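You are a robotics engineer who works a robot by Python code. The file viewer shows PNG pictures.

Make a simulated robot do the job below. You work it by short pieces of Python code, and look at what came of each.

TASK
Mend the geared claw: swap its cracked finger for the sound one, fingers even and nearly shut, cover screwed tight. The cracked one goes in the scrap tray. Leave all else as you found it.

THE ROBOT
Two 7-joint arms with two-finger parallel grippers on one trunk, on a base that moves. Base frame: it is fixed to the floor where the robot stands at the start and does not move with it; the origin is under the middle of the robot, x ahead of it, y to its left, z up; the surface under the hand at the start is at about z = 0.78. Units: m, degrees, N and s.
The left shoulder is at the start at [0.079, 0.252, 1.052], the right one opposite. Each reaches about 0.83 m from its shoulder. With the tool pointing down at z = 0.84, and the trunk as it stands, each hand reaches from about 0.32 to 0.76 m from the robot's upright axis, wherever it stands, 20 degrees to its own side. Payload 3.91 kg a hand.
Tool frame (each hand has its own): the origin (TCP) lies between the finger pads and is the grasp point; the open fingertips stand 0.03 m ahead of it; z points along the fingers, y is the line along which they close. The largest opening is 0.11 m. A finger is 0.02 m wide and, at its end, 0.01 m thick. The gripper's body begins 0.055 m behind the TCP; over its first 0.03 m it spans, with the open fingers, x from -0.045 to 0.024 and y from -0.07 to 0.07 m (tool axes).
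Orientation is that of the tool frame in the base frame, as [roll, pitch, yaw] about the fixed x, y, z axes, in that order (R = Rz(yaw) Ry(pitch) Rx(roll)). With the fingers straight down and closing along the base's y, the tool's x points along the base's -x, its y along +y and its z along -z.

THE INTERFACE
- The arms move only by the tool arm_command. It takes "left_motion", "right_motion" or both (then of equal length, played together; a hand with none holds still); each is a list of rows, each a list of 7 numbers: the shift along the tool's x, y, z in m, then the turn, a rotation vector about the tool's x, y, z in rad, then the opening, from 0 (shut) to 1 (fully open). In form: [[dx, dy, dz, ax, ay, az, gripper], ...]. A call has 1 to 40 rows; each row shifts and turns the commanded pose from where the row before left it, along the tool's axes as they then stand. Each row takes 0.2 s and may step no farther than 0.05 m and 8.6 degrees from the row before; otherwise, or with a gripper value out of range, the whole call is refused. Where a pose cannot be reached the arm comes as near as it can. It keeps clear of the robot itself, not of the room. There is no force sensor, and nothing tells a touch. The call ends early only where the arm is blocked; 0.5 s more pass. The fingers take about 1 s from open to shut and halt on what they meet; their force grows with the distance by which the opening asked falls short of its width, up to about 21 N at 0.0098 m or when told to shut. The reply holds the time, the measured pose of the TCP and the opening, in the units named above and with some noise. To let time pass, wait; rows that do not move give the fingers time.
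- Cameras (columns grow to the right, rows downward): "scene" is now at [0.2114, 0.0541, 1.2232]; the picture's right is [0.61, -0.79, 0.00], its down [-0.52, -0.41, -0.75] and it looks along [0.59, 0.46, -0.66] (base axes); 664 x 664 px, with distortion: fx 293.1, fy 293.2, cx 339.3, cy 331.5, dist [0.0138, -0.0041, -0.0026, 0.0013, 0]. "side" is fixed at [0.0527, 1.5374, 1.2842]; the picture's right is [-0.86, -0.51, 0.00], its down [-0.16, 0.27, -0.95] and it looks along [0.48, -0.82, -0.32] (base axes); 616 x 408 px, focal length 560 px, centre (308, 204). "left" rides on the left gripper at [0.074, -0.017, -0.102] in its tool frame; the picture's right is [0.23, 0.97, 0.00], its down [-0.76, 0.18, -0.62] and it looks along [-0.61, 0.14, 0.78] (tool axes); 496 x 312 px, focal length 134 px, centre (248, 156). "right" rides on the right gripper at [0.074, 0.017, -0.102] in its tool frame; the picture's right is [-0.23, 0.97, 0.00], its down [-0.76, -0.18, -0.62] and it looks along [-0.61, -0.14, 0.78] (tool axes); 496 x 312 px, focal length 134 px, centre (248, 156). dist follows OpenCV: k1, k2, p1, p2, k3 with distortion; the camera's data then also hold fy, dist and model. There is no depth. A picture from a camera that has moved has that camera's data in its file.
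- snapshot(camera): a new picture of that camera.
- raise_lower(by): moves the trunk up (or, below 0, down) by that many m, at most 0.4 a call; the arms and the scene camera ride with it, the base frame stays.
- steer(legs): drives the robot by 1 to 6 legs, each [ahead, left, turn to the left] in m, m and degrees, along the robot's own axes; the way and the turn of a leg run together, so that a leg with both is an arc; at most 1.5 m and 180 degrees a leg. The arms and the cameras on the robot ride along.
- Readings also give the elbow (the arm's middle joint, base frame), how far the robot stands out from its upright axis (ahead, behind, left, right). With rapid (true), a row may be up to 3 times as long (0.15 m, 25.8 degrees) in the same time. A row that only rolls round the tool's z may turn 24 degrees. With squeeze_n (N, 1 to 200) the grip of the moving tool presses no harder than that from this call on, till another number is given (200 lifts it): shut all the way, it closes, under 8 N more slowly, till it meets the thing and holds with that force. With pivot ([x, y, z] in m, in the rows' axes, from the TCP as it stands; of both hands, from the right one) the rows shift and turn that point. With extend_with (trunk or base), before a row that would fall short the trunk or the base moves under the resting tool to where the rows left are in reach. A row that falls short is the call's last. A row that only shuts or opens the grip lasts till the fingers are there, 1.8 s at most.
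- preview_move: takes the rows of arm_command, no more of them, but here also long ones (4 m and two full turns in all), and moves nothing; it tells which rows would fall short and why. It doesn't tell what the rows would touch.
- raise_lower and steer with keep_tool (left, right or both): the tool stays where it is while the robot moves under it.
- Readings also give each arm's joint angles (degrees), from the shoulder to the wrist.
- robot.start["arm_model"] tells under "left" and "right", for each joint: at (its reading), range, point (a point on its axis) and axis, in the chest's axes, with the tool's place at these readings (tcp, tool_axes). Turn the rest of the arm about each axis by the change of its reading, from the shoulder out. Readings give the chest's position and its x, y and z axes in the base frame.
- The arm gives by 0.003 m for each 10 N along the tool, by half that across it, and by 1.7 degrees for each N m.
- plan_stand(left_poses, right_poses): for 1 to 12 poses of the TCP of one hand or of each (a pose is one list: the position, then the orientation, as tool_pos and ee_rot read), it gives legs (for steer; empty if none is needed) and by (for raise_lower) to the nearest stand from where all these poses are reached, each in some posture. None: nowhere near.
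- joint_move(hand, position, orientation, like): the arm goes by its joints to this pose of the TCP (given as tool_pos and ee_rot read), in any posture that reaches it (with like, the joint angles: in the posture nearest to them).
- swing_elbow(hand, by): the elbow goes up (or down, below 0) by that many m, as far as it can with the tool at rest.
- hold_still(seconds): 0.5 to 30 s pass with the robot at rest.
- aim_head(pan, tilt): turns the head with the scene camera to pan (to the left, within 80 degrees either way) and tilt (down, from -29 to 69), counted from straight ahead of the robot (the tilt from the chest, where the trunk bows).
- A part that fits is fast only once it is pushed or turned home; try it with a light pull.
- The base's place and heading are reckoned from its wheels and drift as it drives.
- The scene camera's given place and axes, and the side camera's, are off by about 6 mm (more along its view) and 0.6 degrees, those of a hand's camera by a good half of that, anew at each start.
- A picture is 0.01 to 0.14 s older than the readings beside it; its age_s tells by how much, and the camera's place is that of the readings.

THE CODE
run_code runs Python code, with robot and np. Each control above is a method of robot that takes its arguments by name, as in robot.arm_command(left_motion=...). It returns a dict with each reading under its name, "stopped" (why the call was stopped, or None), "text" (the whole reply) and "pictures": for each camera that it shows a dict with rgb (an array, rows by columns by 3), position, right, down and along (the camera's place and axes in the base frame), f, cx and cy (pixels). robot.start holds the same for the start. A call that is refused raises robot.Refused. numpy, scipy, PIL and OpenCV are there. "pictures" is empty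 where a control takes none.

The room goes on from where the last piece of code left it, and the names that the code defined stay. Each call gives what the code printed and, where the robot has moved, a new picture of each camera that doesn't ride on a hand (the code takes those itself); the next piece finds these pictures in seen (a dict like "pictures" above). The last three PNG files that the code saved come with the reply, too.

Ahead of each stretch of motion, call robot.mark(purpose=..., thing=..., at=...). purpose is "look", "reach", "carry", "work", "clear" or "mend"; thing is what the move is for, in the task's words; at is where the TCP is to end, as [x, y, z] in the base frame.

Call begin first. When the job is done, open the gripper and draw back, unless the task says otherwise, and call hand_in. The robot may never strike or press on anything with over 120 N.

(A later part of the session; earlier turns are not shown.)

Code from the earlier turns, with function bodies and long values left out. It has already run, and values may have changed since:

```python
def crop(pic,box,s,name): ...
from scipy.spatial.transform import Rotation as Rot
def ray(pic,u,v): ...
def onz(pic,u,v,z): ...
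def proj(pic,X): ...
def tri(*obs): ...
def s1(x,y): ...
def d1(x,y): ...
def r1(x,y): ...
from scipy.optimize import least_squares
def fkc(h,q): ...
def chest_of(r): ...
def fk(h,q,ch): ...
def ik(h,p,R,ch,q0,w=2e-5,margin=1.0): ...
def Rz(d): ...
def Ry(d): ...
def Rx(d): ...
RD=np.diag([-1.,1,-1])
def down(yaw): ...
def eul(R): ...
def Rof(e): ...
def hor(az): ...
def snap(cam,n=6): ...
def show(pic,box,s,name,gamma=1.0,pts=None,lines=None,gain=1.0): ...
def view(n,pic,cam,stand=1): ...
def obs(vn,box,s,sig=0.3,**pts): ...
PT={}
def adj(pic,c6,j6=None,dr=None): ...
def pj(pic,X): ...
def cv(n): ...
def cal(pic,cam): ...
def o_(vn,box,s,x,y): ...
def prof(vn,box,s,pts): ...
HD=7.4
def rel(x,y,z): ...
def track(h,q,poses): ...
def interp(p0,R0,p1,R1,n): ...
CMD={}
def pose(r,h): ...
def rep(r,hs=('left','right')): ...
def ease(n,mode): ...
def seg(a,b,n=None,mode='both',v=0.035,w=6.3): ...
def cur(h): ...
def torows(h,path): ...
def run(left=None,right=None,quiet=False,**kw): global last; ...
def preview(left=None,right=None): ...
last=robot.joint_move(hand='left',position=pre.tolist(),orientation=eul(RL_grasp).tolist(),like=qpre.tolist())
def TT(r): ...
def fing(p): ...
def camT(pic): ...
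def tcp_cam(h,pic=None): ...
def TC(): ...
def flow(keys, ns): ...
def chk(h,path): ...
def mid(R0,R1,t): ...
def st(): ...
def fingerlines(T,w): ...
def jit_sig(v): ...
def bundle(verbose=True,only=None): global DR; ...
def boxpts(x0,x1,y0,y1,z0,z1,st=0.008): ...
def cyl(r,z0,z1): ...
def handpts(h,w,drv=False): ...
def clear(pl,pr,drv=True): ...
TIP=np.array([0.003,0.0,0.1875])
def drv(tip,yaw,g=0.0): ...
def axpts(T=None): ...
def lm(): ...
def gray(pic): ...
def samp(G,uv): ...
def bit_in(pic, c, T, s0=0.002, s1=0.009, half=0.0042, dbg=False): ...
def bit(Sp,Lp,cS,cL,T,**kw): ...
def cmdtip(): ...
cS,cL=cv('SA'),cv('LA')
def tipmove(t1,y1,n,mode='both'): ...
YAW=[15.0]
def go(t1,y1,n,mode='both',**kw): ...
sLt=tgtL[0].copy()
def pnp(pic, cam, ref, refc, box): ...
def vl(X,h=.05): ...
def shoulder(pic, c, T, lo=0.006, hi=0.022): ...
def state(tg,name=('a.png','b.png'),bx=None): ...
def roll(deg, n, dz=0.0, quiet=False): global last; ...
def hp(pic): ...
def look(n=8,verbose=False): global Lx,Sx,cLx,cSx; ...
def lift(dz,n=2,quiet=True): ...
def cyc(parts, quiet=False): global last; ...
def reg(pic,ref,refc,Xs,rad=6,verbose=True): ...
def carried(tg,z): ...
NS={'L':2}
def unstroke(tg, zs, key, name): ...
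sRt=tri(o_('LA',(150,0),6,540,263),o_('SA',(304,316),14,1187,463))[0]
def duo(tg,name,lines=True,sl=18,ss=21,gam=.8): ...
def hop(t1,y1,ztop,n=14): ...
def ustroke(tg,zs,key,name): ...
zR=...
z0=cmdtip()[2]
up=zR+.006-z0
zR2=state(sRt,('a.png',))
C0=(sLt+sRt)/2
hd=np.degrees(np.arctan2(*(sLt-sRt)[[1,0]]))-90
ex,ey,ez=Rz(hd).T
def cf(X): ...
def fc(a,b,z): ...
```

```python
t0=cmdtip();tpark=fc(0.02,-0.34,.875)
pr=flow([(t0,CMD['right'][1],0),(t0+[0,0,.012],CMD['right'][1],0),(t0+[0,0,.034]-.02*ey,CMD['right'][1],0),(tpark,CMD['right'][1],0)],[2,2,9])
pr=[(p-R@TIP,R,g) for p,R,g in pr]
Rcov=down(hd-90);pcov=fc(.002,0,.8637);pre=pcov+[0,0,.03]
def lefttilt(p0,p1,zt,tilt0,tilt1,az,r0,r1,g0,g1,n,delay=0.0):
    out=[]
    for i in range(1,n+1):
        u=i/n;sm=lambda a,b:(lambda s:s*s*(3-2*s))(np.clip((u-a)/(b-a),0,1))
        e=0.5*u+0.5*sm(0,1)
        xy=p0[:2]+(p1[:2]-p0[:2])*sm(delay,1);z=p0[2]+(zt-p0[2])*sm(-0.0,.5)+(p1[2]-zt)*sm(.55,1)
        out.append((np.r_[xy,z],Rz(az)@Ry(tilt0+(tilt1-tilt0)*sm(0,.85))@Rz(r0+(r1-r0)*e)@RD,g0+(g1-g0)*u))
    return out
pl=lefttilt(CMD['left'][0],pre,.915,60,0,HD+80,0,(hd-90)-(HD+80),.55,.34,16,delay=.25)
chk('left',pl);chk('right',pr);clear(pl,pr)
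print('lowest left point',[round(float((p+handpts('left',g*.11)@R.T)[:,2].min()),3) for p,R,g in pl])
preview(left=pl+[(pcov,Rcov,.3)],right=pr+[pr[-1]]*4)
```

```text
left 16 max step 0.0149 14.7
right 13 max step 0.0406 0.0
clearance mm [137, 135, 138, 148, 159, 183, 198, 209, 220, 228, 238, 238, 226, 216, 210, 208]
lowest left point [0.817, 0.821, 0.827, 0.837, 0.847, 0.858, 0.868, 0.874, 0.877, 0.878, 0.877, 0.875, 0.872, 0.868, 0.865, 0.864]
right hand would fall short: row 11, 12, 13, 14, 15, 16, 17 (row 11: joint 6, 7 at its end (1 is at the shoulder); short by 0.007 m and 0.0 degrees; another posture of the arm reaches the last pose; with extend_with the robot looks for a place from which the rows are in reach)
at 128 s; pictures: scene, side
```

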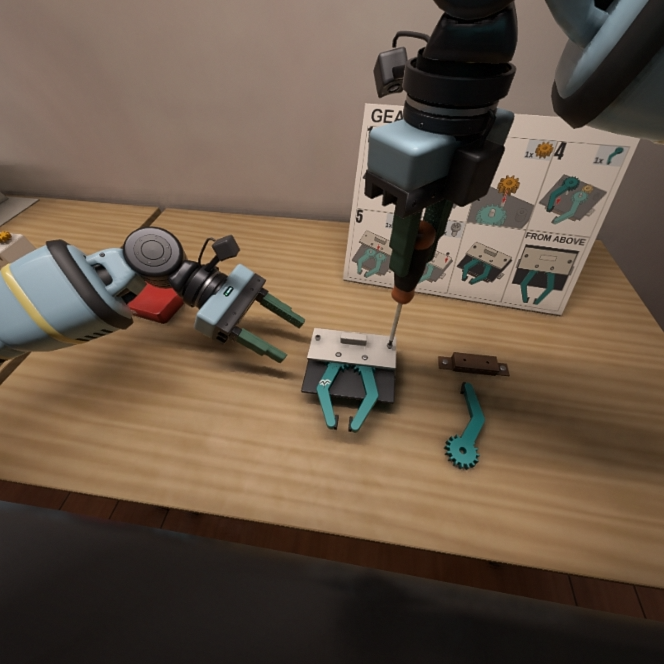

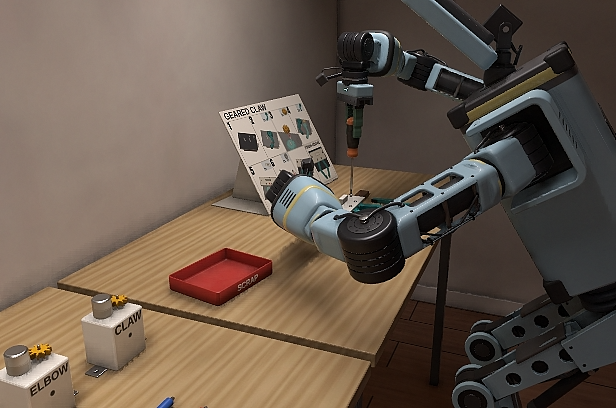

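```python
tpark=fc(0.02,-0.33,.862);Rp=down(HD+180)
pr=flow([(t0,CMD['right'][1],0),(t0+[0,0,.012],CMD['right'][1],0),(t0+[0,0,.026]-.02*ey,CMD['right'][1],0),(tpark,Rp,0)],[2,2,10])
pr=[(p-R@TIP,R,g) for p,R,g in pr]
chk('right',pr);clear(pl,pr)
rr=preview(left=pl+[(pcov,Rcov,.3)],right=pr+[pr[-1]]*3)
assert 'every row' in rr['text']
robot.mark(purpose='reach',thing='cover',at=pcov.tolist())
run(left=pl,right=pr,rapid=True);YAW[0]=180;st()
LB=snap('left',10);SB=snap('scene',10);CB=dict(CMD)
tabp=np.array([fc(a,b,.8455) for a,b in[(-.004,.02),(.008,.02),(.008,-.02),(-.004,-.02),(-.004,.02)]])
show(LB,(170,60,340,190),8,'a.png',.8,pts=pj(cal(LB,'left'),lm()),lines=[pj(cal(LB,'left'),tabp)])
show(SB,(295,290,415,400),9,'b.png',.8,pts=pj(cal(SB,'scene'),lm()))
```

```text
right 14 max step 0.035 4.5
clearance mm [137, 135, 138, 145, 151, 171, 175, 185, 184, 189, 202, 209, 209, 203, 197, 195]
every row is in reach
left t 131.7 p [0.6681 0.3264 0.8933] rot [-179.8, -0.2, 97.9] w 0.0371 err mm [-0.3 -0.7 -0.4] deg [0.17 0.23 0.09] q [118.3, 16.7, -77.7, 97.1, 86.7, -101.6, -10.0] elb [0.5464, 0.6062, 1.0264]
right t 131.7 p [0.7299 0.0005 1.0495] rot [-179.9, -0.1, 7.4] w 0.0287 err mm [ 1.7 -1.8  0. ] deg [ 0.11 -0.09  0.  ] q [145.2, 51.8, -86.9, 95.9, 106.3, -108.5, -133.0] elb [0.5393, -0.2188, 1.131]
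left cam-cmd [ 0.8  0.3 -0.5] [ 0.13  0.14 -0.05]
right cam-cmd [ 1.7 -1.   0.7] [0.27 0.03 0.01]
at 132 s; pictures: scene, side, a.png, b.png
```

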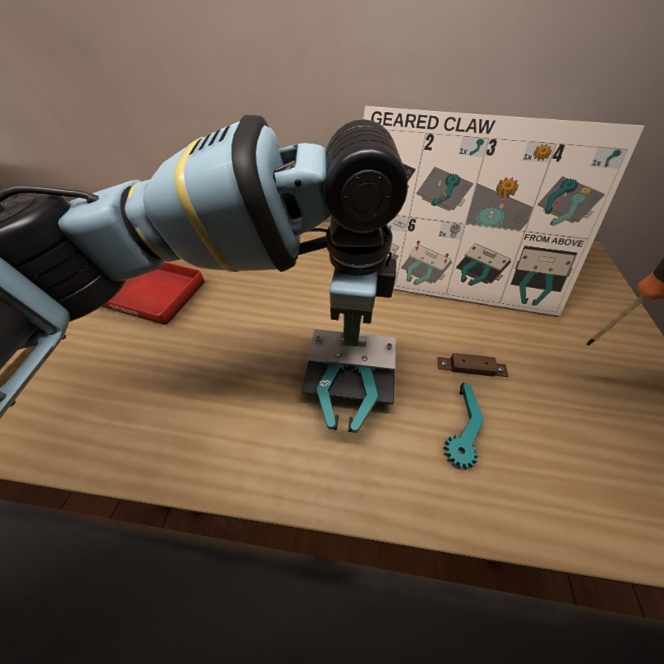

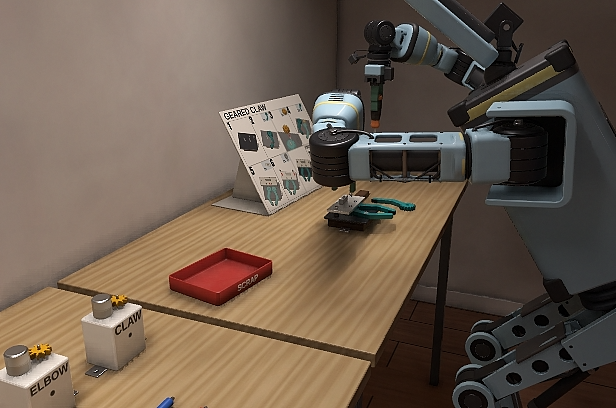

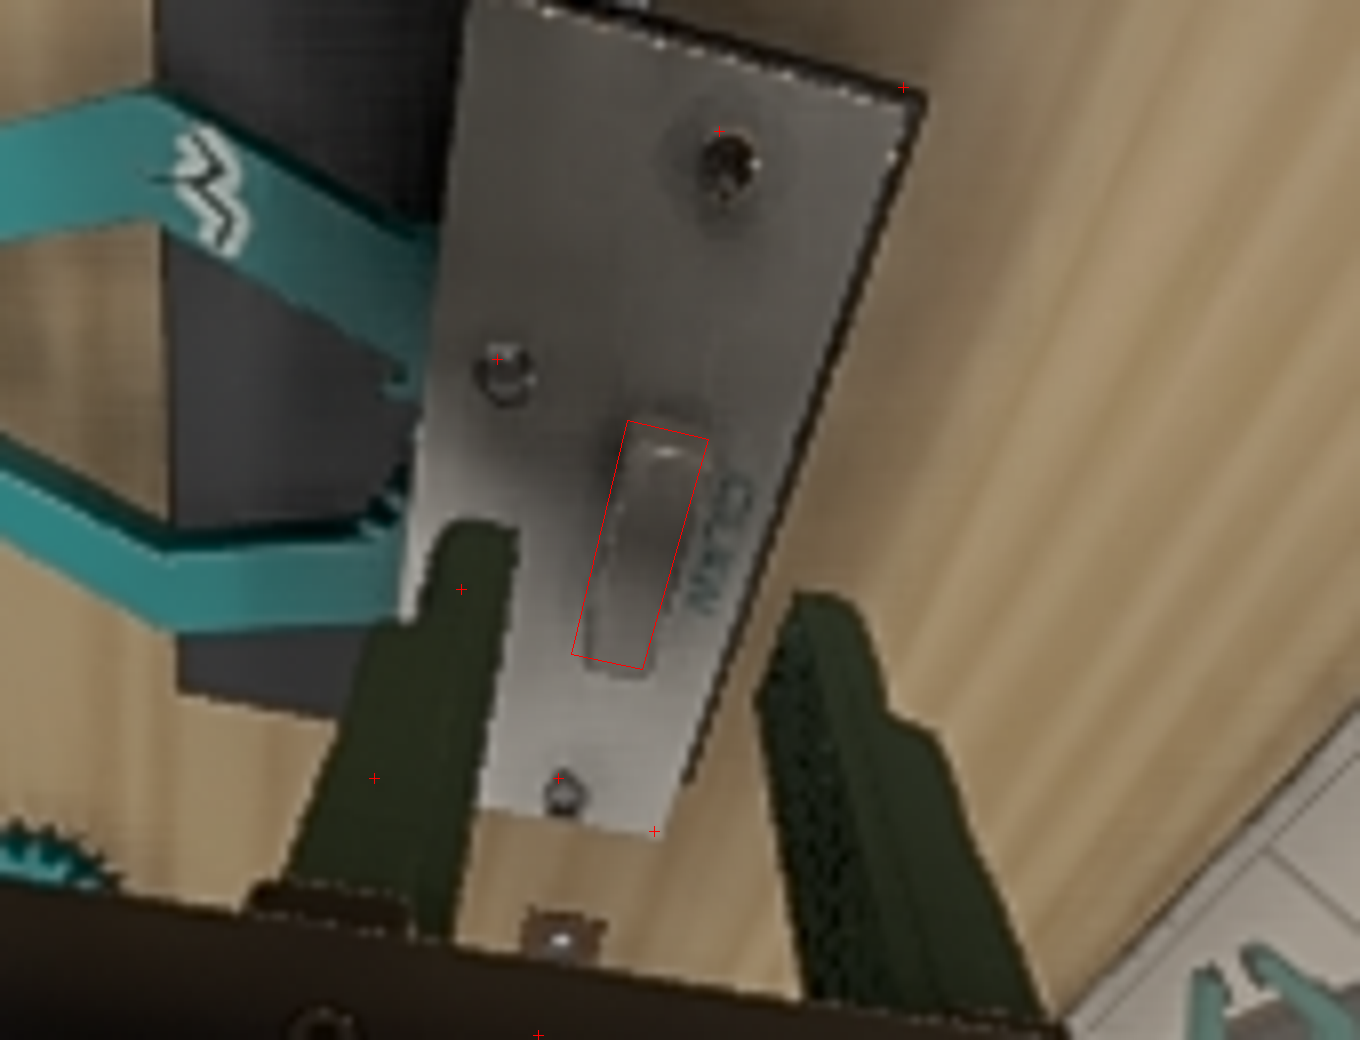

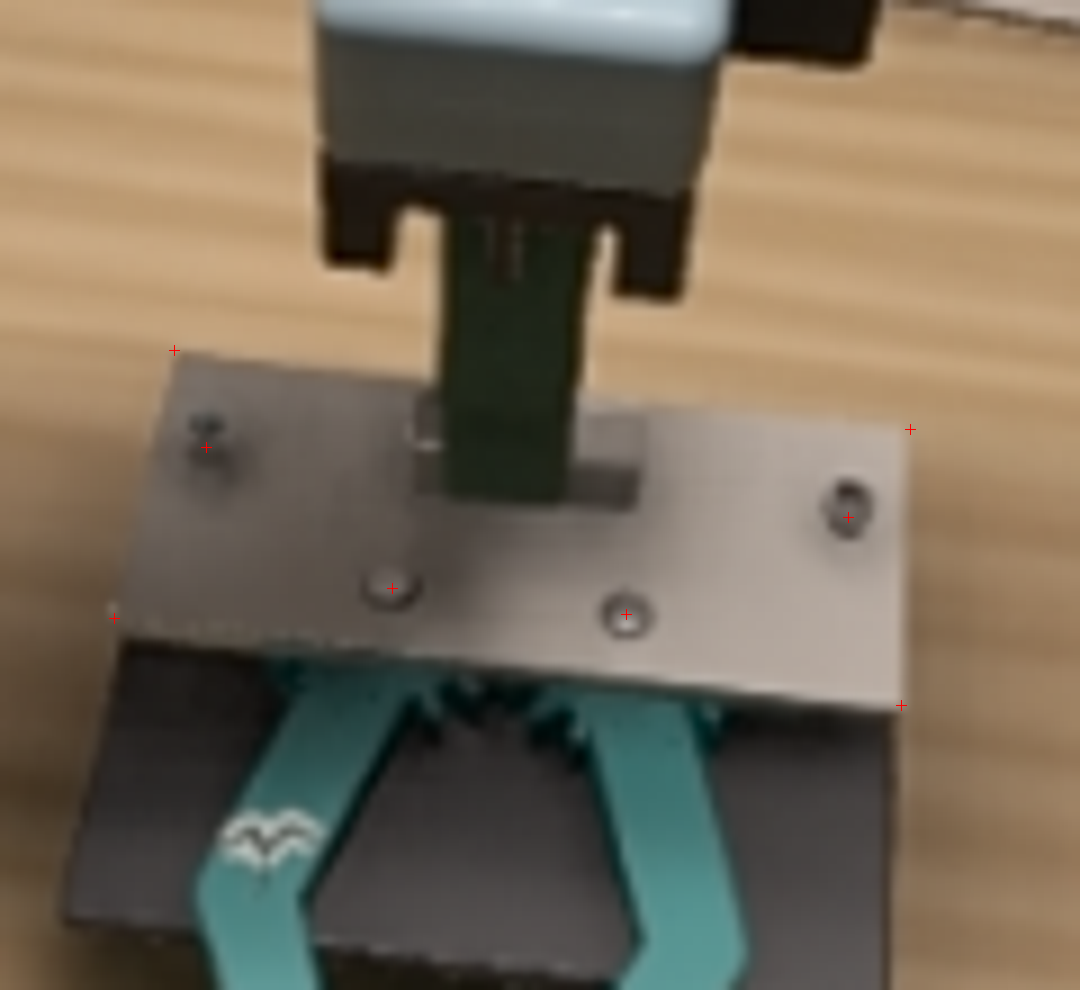

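```python
def handpose(pic,h,obsl,prior=None,sp=.003,sr=.004,verbose=True):
    # true TCP pose from landmark pixels, with the calibrated mount
    c0=cal(pic,h);X=np.array([o[0] for o in obsl]);U=np.array([o[1] for o in obsl])
    def f(x): return np.r_[(pj(adj(c0,np.zeros(6),x),X)-U).ravel()/.25,x[:3]/sp,x[3:]/sr]
    s=least_squares(f,np.zeros(6),x_scale=.001,loss='soft_l1');c=adj(c0,np.zeros(6),s.x)
    p,R=tcp_cam(h,pic);Q=Rot.from_rotvec(s.x[3:]).as_matrix()
    p=c['position']+Q@(p-c0['position']);R=Q@R
    if verbose: print('res',(s.fun[:-6]*.25).round(1),'\n true-cmd mm (claw frame)',(Rz(hd).T@(p-CMD[h][0])*1e3).round(1),'deg',np.degrees(Rz(hd).T@Rot.from_matrix(R@CMD[h][1].T).as_rotvec()).round(2))
    return p,R,c
def toolcam(h,pic):
    # the calibrated hand camera, in the tool frame
    c=cal(pic,h);p,R=tcp_cam(h,pic);d=dict(c);d['position']=R.T@(c['position']-p)
    for k in('right','down','along'): d[k]=R.T@c[k]
    return d
TCL=toolcam('left',LB);print(TCL['position'])
for n,(x,y) in dict(Mf=(518,527),Pf=(793,591),Pb=(754,700)).items(): print(n,onz(TCL,170+x/8,60+y/8,.0295))
show(LB,(90,20,310,190),6,'a.png',.6)
```

```text
[ 0.0735 -0.0193 -0.1013]
Mf [ 0.0091 -0.0191  0.0295]
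Pf [0.0083 0.0195 0.0295]
Pb [-0.0104  0.0197  0.0295]
at 132 s; pictures: a.png
```

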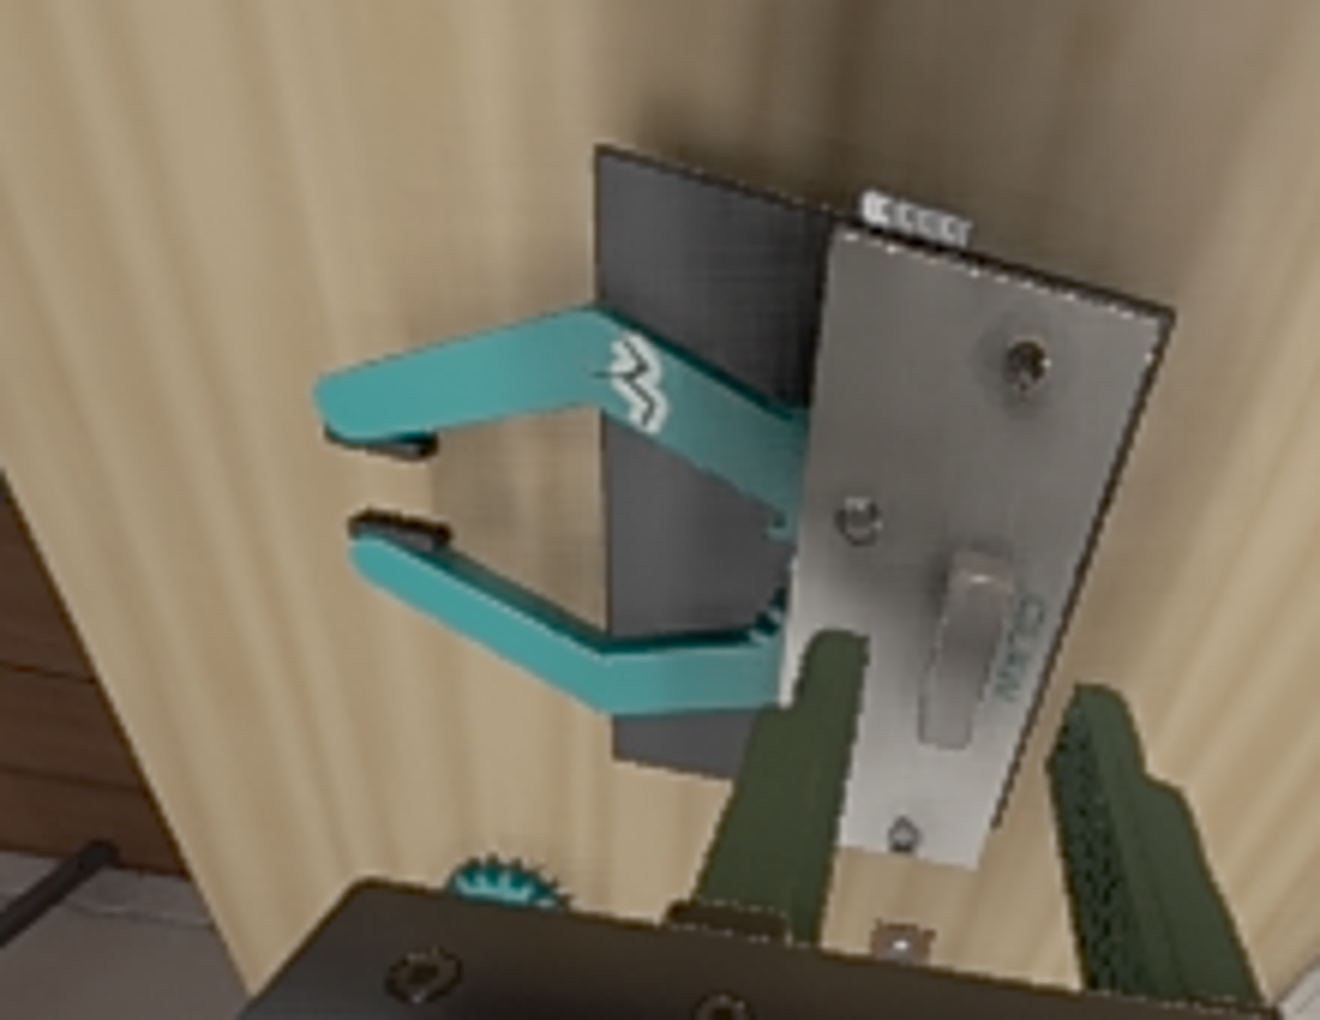

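```python
def O(k,box,s,x,y): return (PT[k] if isinstance(k,str) else k,(box[0]+x/s,box[1]+y/s))
b8=(170,60);b6=(90,20)
pB,RB,cB=handpose(LB,'left',[O('pL',b8,8,505,374),O('cBL',b8,8,911,104),O('cBR',b8,8,660,838),O('b1',b8,8,561,940),O('bFR',b8,8,178,692),O('bFL',b6,6,596,145),O('cFL',b6,6,835,224)])
print('tab top corners',[cf(onz(cB,170+x/8,60+y/8,.8455)).round(4) for x,y in[(632,446),(712,464),(588,667),(648,680)]])
print('finger L',[cf(onz(cB,90+x/6,20+y/6,.8245)).round(4) for x,y in[(595,308),(590,403),(775,413),(770,508),(315,395)]])
print('finger R',[cf(onz(cB,90+x/6,20+y/6,.8245)).round(4) for x,y in[(605,713),(603,655),(770,705),(752,643),(350,545)]])
print('elbows',tri((cB,90+595/6,20+308/6),o_('S2',(295,320),8,180,562),o_('LA',(150,0),6,885,652)),tri((cB,90+590/6,20+403/6),o_('S2',(295,320),8,273,567)),tri((cB,90+605/6,20+713/6),o_('S2',(295,320),8,661,618),o_('LA',(150,0),6,815,387)))
```

```text
res [ 0.2 -0.3  0.   0.1 -0.  -0.   0.3  0.4  0.  -0.5 -0.1 -0.2 -0.2  0.9] 
 true-cmd mm (claw frame) [-0.9  1.7 -0.4] deg [0.23 0.06 0.01]
tab top corners [array([-0.0042,  0.0181,  0.8455]), array([0.0078, 0.0181, 0.8455]), array([-0.0025, -0.0202,  0.8455]), array([ 0.0078, -0.0204,  0.8455])]
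finger L [array([-0.0769,  0.0433,  0.8245]), array([-0.0784,  0.027 ,  0.8245]), array([-0.0435,  0.0334,  0.8245]), array([-0.0427,  0.0151,  0.8245]), array([-0.1298,  0.0163,  0.8245])]
finger R [array([-0.0776, -0.0437,  0.8245]), array([-0.0776, -0.0276,  0.8245]), array([-0.0383, -0.0321,  0.8245]), array([-0.0439, -0.0165,  0.8245]), array([-0.1297, -0.0133,  0.8245])]
elbows (array([0.583 , 0.3589, 0.8219]), [0.0005, 0.0008, 0.0004]) (array([0.585 , 0.3426, 0.8239]), [0.0002, 0.0002]) (array([0.5958, 0.2722, 0.8223]), [0.001, 0.0011, 0.0014])
at 132 s; pictures: none, as the robot has not moved
```

```python
pcov=fc(.0028,-.0015,.8642)
robot.mark(purpose='reach',thing='cover',at=pcov.tolist())
run(left=seg(cur('left'),(pcov,Rcov,.22),n=3));LC0=snap('left',10)
run(left=[(pcov,Rcov,0.0)]);st();LC1=snap('left',10);SC1=snap('scene',10)
show(LC0,(150,20,340,190),6,'a.png',.6);show(LC1,(150,20,340,190),6,'b.png',.6);show(SC1,(295,290,415,400),9,'c.png',.8)
```

```text
left t 132.8 p [0.6689 0.3261 0.8649] rot [-179.8, 0.3, 97.7] w 0.0239 err mm [-0.5  0.3  0.7] deg [-0.32  0.16 -0.12] q [114.7, 17.1, -79.8, 97.2, 83.3, -98.4, -10.7] elb [0.544, 0.6072, 1.0139]
left t 133.3 p [0.6689 0.326  0.8649] rot [-179.9, 0.3, 97.7] w 0.0112 err mm [-0.5  0.2  0.7] deg [-0.31  0.06 -0.11] q [114.7, 17.0, -79.8, 97.1, 83.3, -98.4, -10.7] elb [0.544, 0.6072, 1.0139]
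left cam-cmd [ 0.6 -0.7  0. ] [-0.29  0.01 -0.03]
right cam-cmd [ 1.7 -0.9  0.8] [0.28 0.02 0.06]
at 133 s; pictures: scene, side, a.png, b.png, c.png
```

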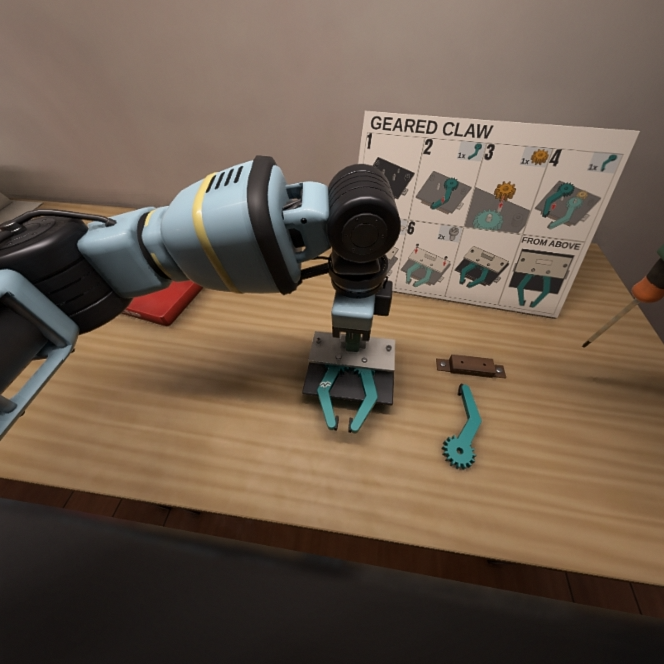

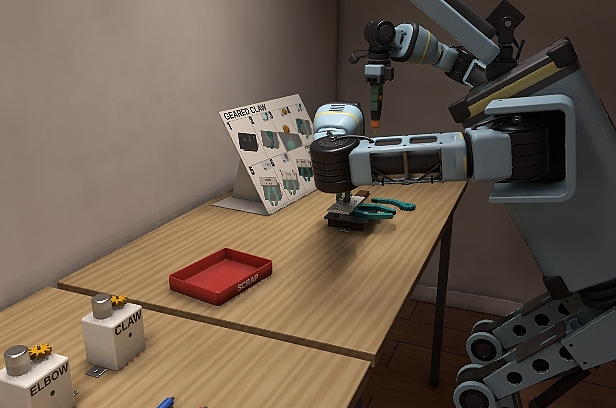

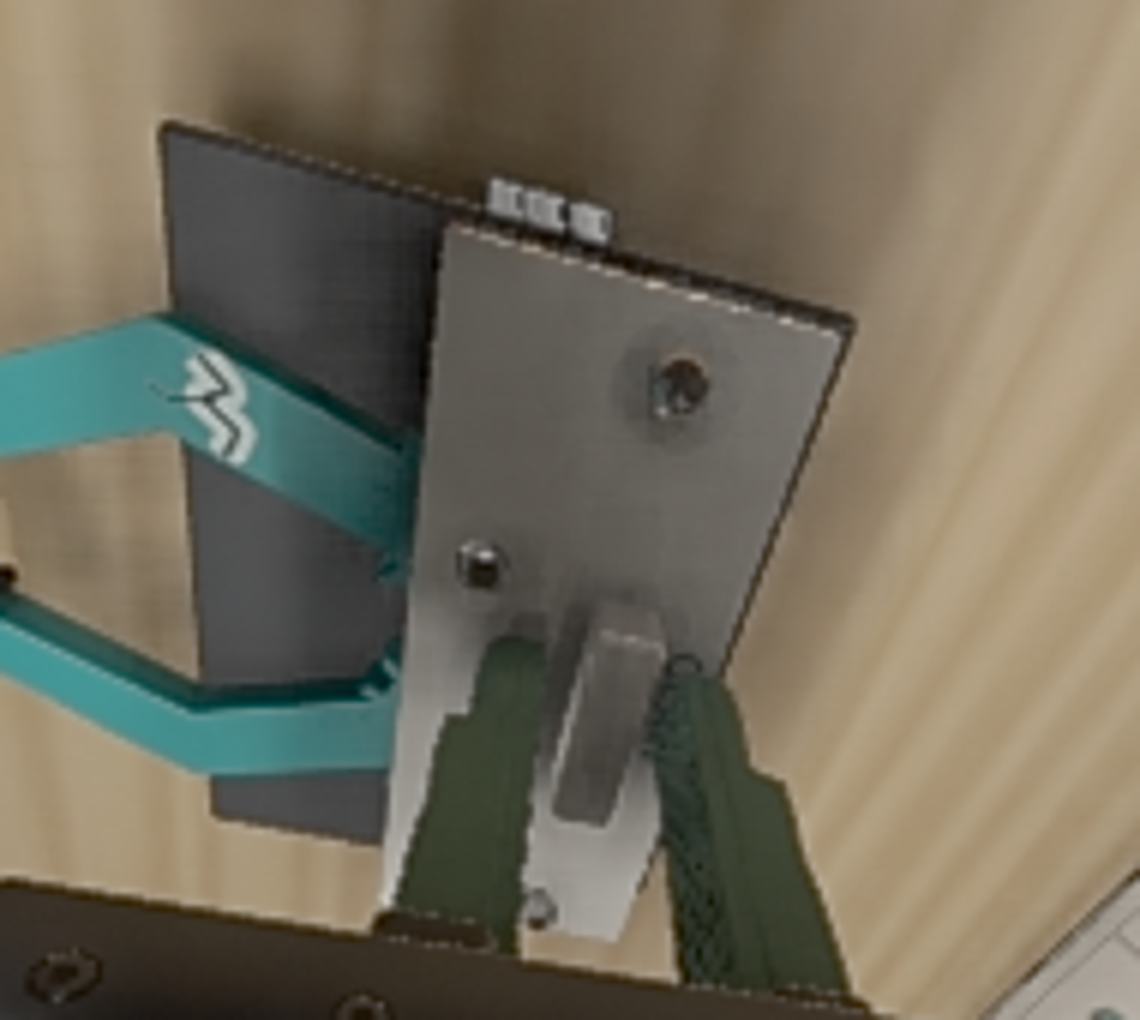

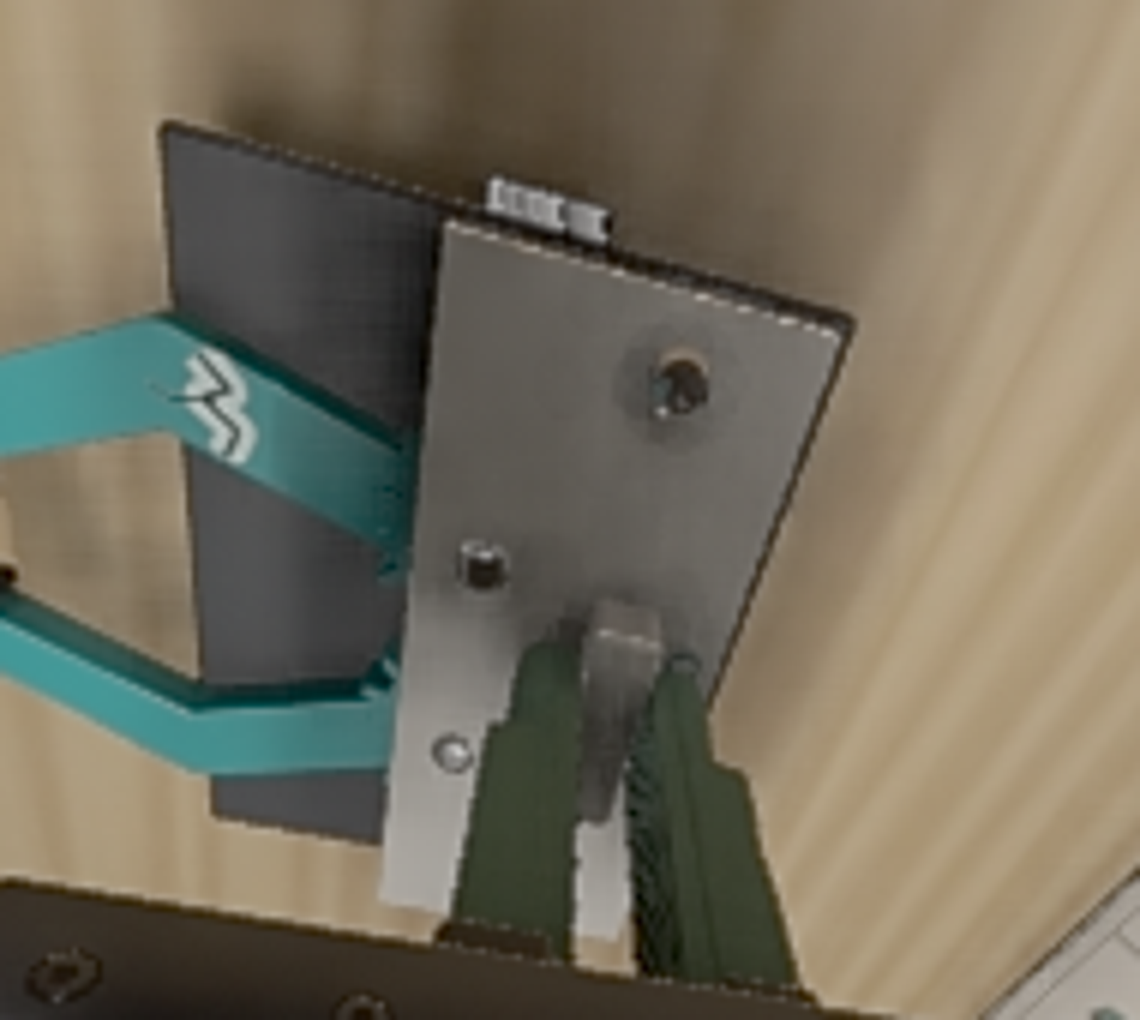

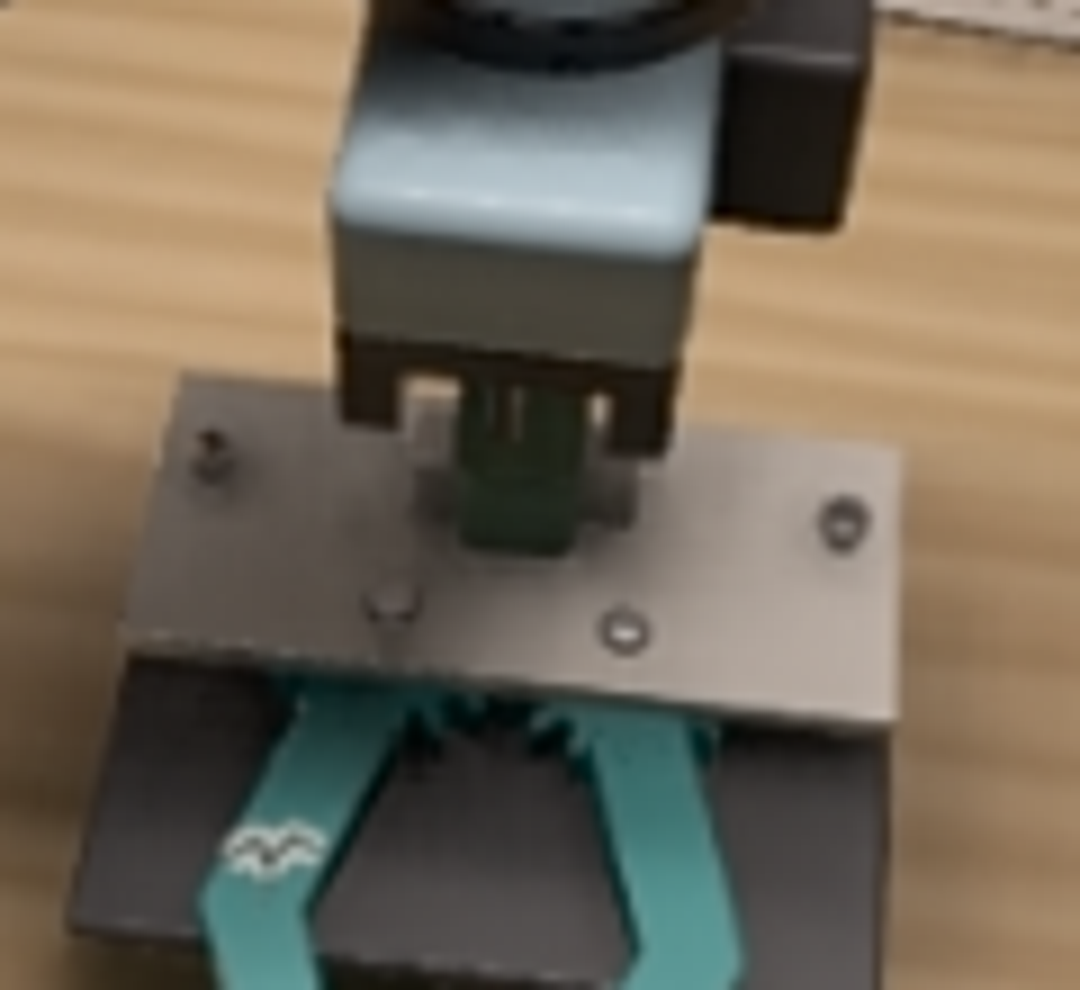

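```python
robot.mark(purpose='carry',thing='cover',at=fc(-.01,.19,.818).tolist())
run(left=seg(cur('left'),(pcov+[0,0,.014],Rcov,0),n=5,mode='in'));st()
LC2=snap('left',10);SC2=snap('scene',10)
show(LC2,(150,20,340,190),6,'b.png',.6);show(SC2,(295,290,415,400),9,'c.png',.7);show(snap('side',4),(315,175,425,240),9,'a.png',.7)
```

```text
left t 134.6 p [0.6682 0.3263 0.8789] rot [-179.9, 0.3, 97.7] w 0.0112 err mm [-1.2  0.5  0.7] deg [-0.31  0.06 -0.11] q [115.7, 16.9, -78.8, 97.1, 84.4, -99.6, -10.6] elb [0.5479, 0.6051, 1.0194]
left cam-cmd [-0.4  0.9 -0.4] [-0.2  -0.09 -0.01]
right cam-cmd [ 1.7 -0.8  0.7] [0.28 0.03 0.07]
at 135 s; pictures: scene, side, b.png, c.png, a.png
```

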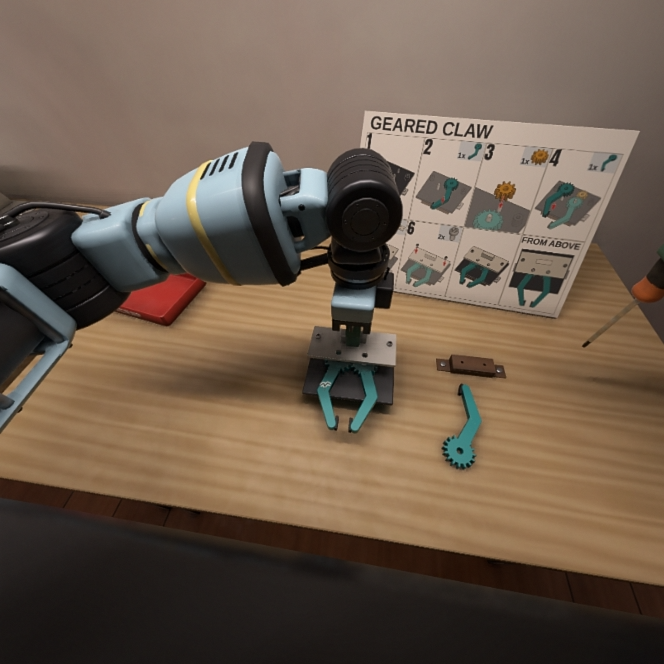

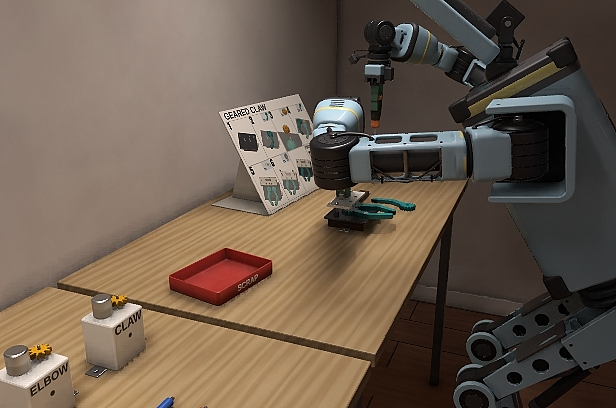

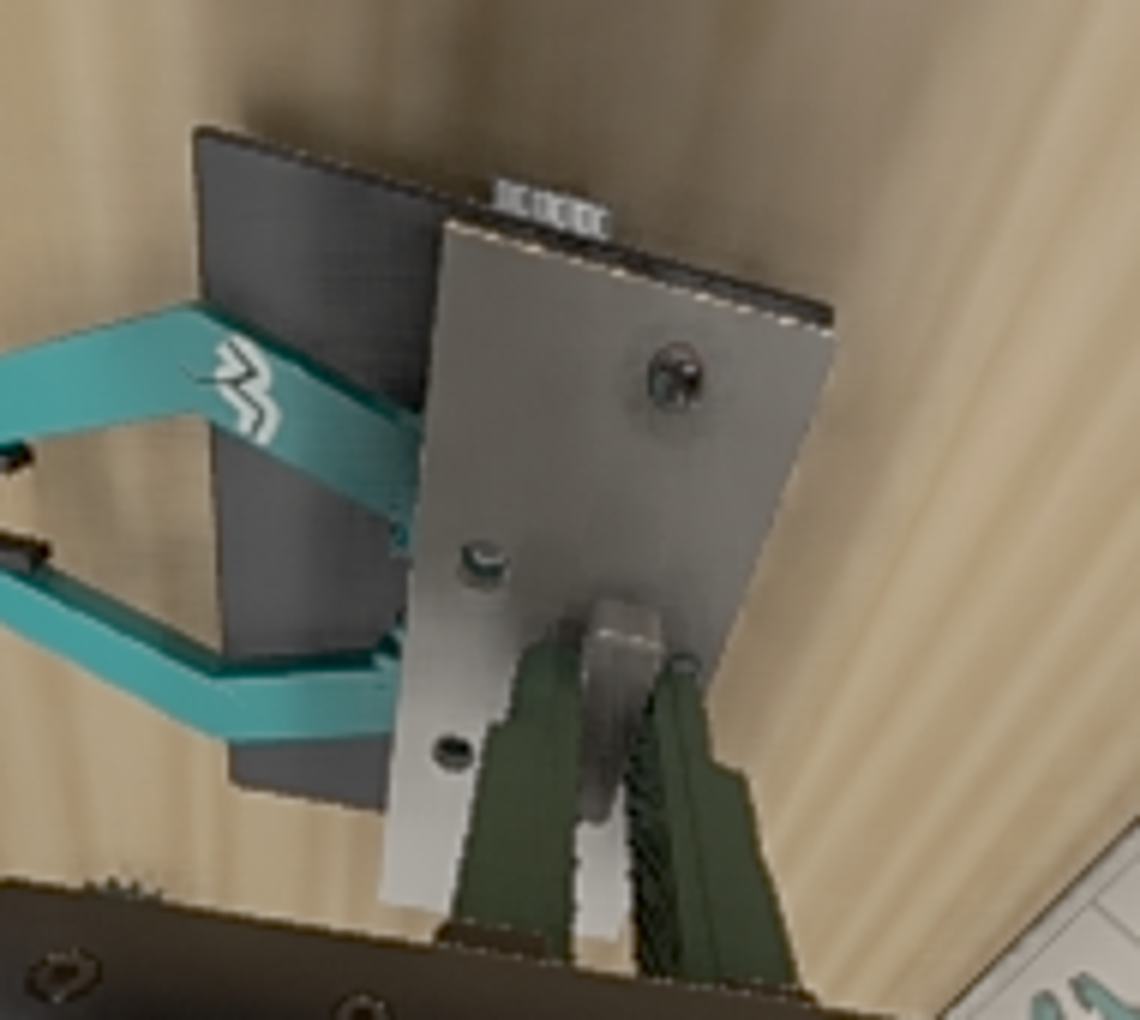

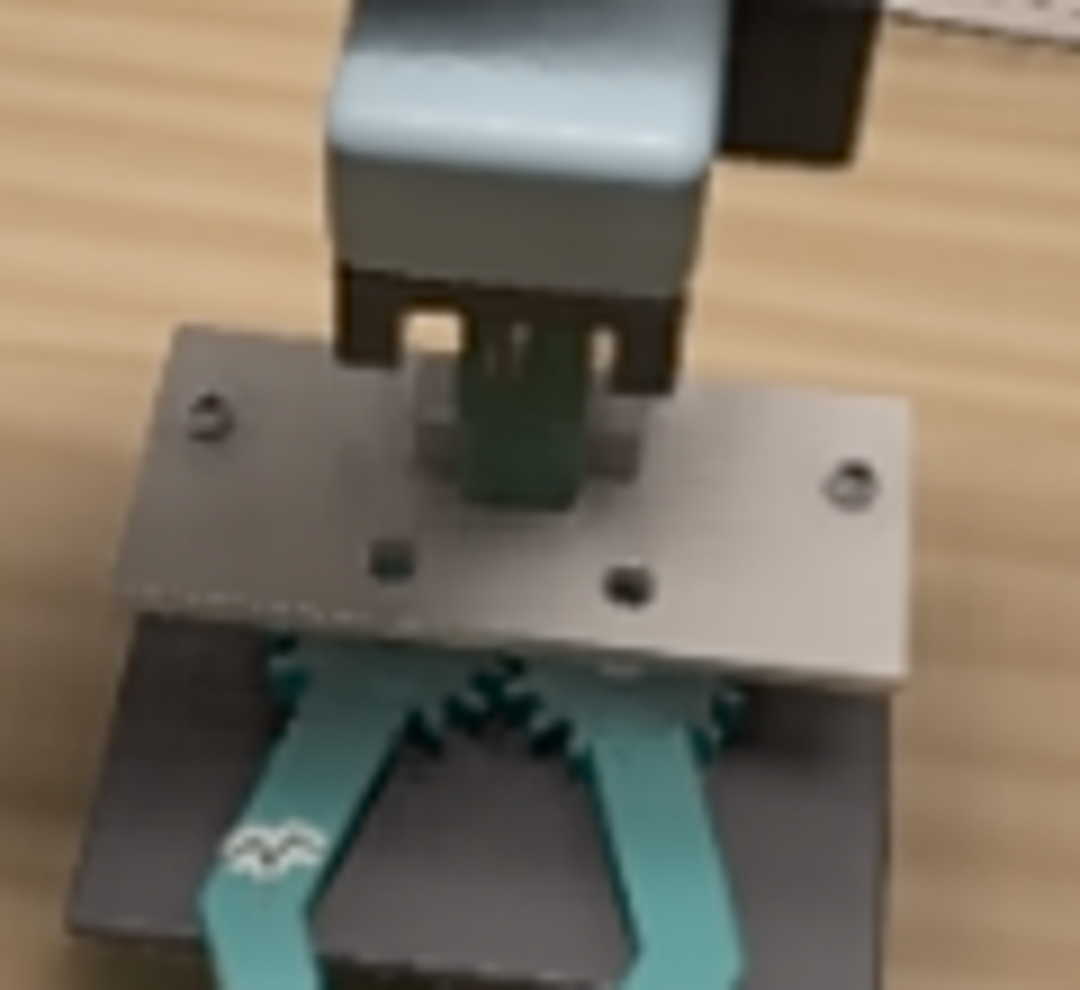

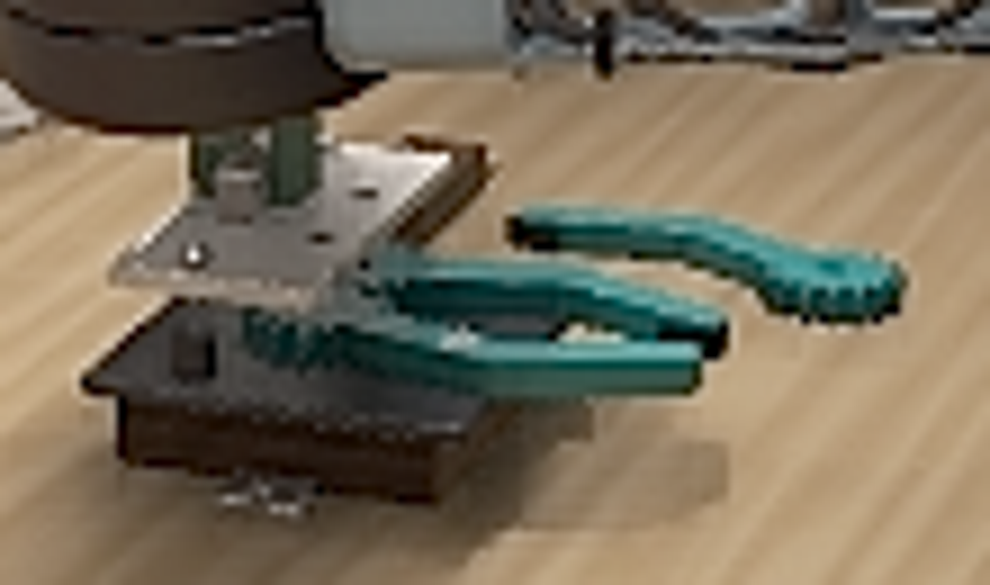

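```python
prest=fc(.0028,.185,.8172)
pl=flow([cur('left'),(fc(.0028,.02,.888),Rcov,0),(fc(.0028,.15,.882),Rcov,0),(fc(.0028,.185,.845),Rcov,0),(prest+[0,0,.006],Rcov,0),(prest,Rcov,0)],[2,5,3,3,3])
chk('left',pl);print([(round(cf(p)[1],3),round(p[2],3)) for p,R,g in pl])
robot.mark(purpose='carry',thing='cover',at=prest.tolist())
run(left=pl);st()
LC3=snap('left',10);SC3=snap('scene',12)
show(LC3,(150,20,340,190),6,'b.png',.6);show(SC3,(295,320,415,445),9,'c.png',.7);show(SC3,(170,300,300,400),9,'a.png',.7)
```

```text
left 16 max step 0.0313 0.0
[(np.float64(0.006), np.float64(0.883)), (np.float64(0.02), np.float64(0.888)), (np.float64(0.04), np.float64(0.888)), (np.float64(0.069), np.float64(0.887)), (np.float64(0.1), np.float64(0.886)), (np.float64(0.129), np.float64(0.884)), (np.float64(0.15), np.float64(0.882)), (np.float64(0.166), np.float64(0.873)), (np.float64(0.179), np.float64(0.858)), (np.float64(0.185), np.float64(0.845)), (np.float64(0.185), np.float64(0.836)), (np.float64(0.185), np.float64(0.828)), (np.float64(0.185), np.float64(0.823)), (np.float64(0.185), np.float64(0.82)), (np.float64(0.185), np.float64(0.818)), (np.float64(0.185), np.float64(0.817))]
left t 138.1 p [0.6438 0.5105 0.8192] rot [-179.9, 0.3, 97.7] w 0.0112 err mm [-0.3 -0.   2. ] deg [-0.31  0.06 -0.11] q [108.5, 46.7, -79.1, 110.5, 81.0, -93.6, -27.0] elb [0.4459, 0.7472, 0.9927]
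left cam-cmd [ 0.4 -0.8  2.4] [-0.18  0.   -0.14]
right cam-cmd [ 1.5 -0.9  0.9] [0.28 0.02 0.07]
at 138 s; pictures: scene, side, b.png, c.png, a.png
```

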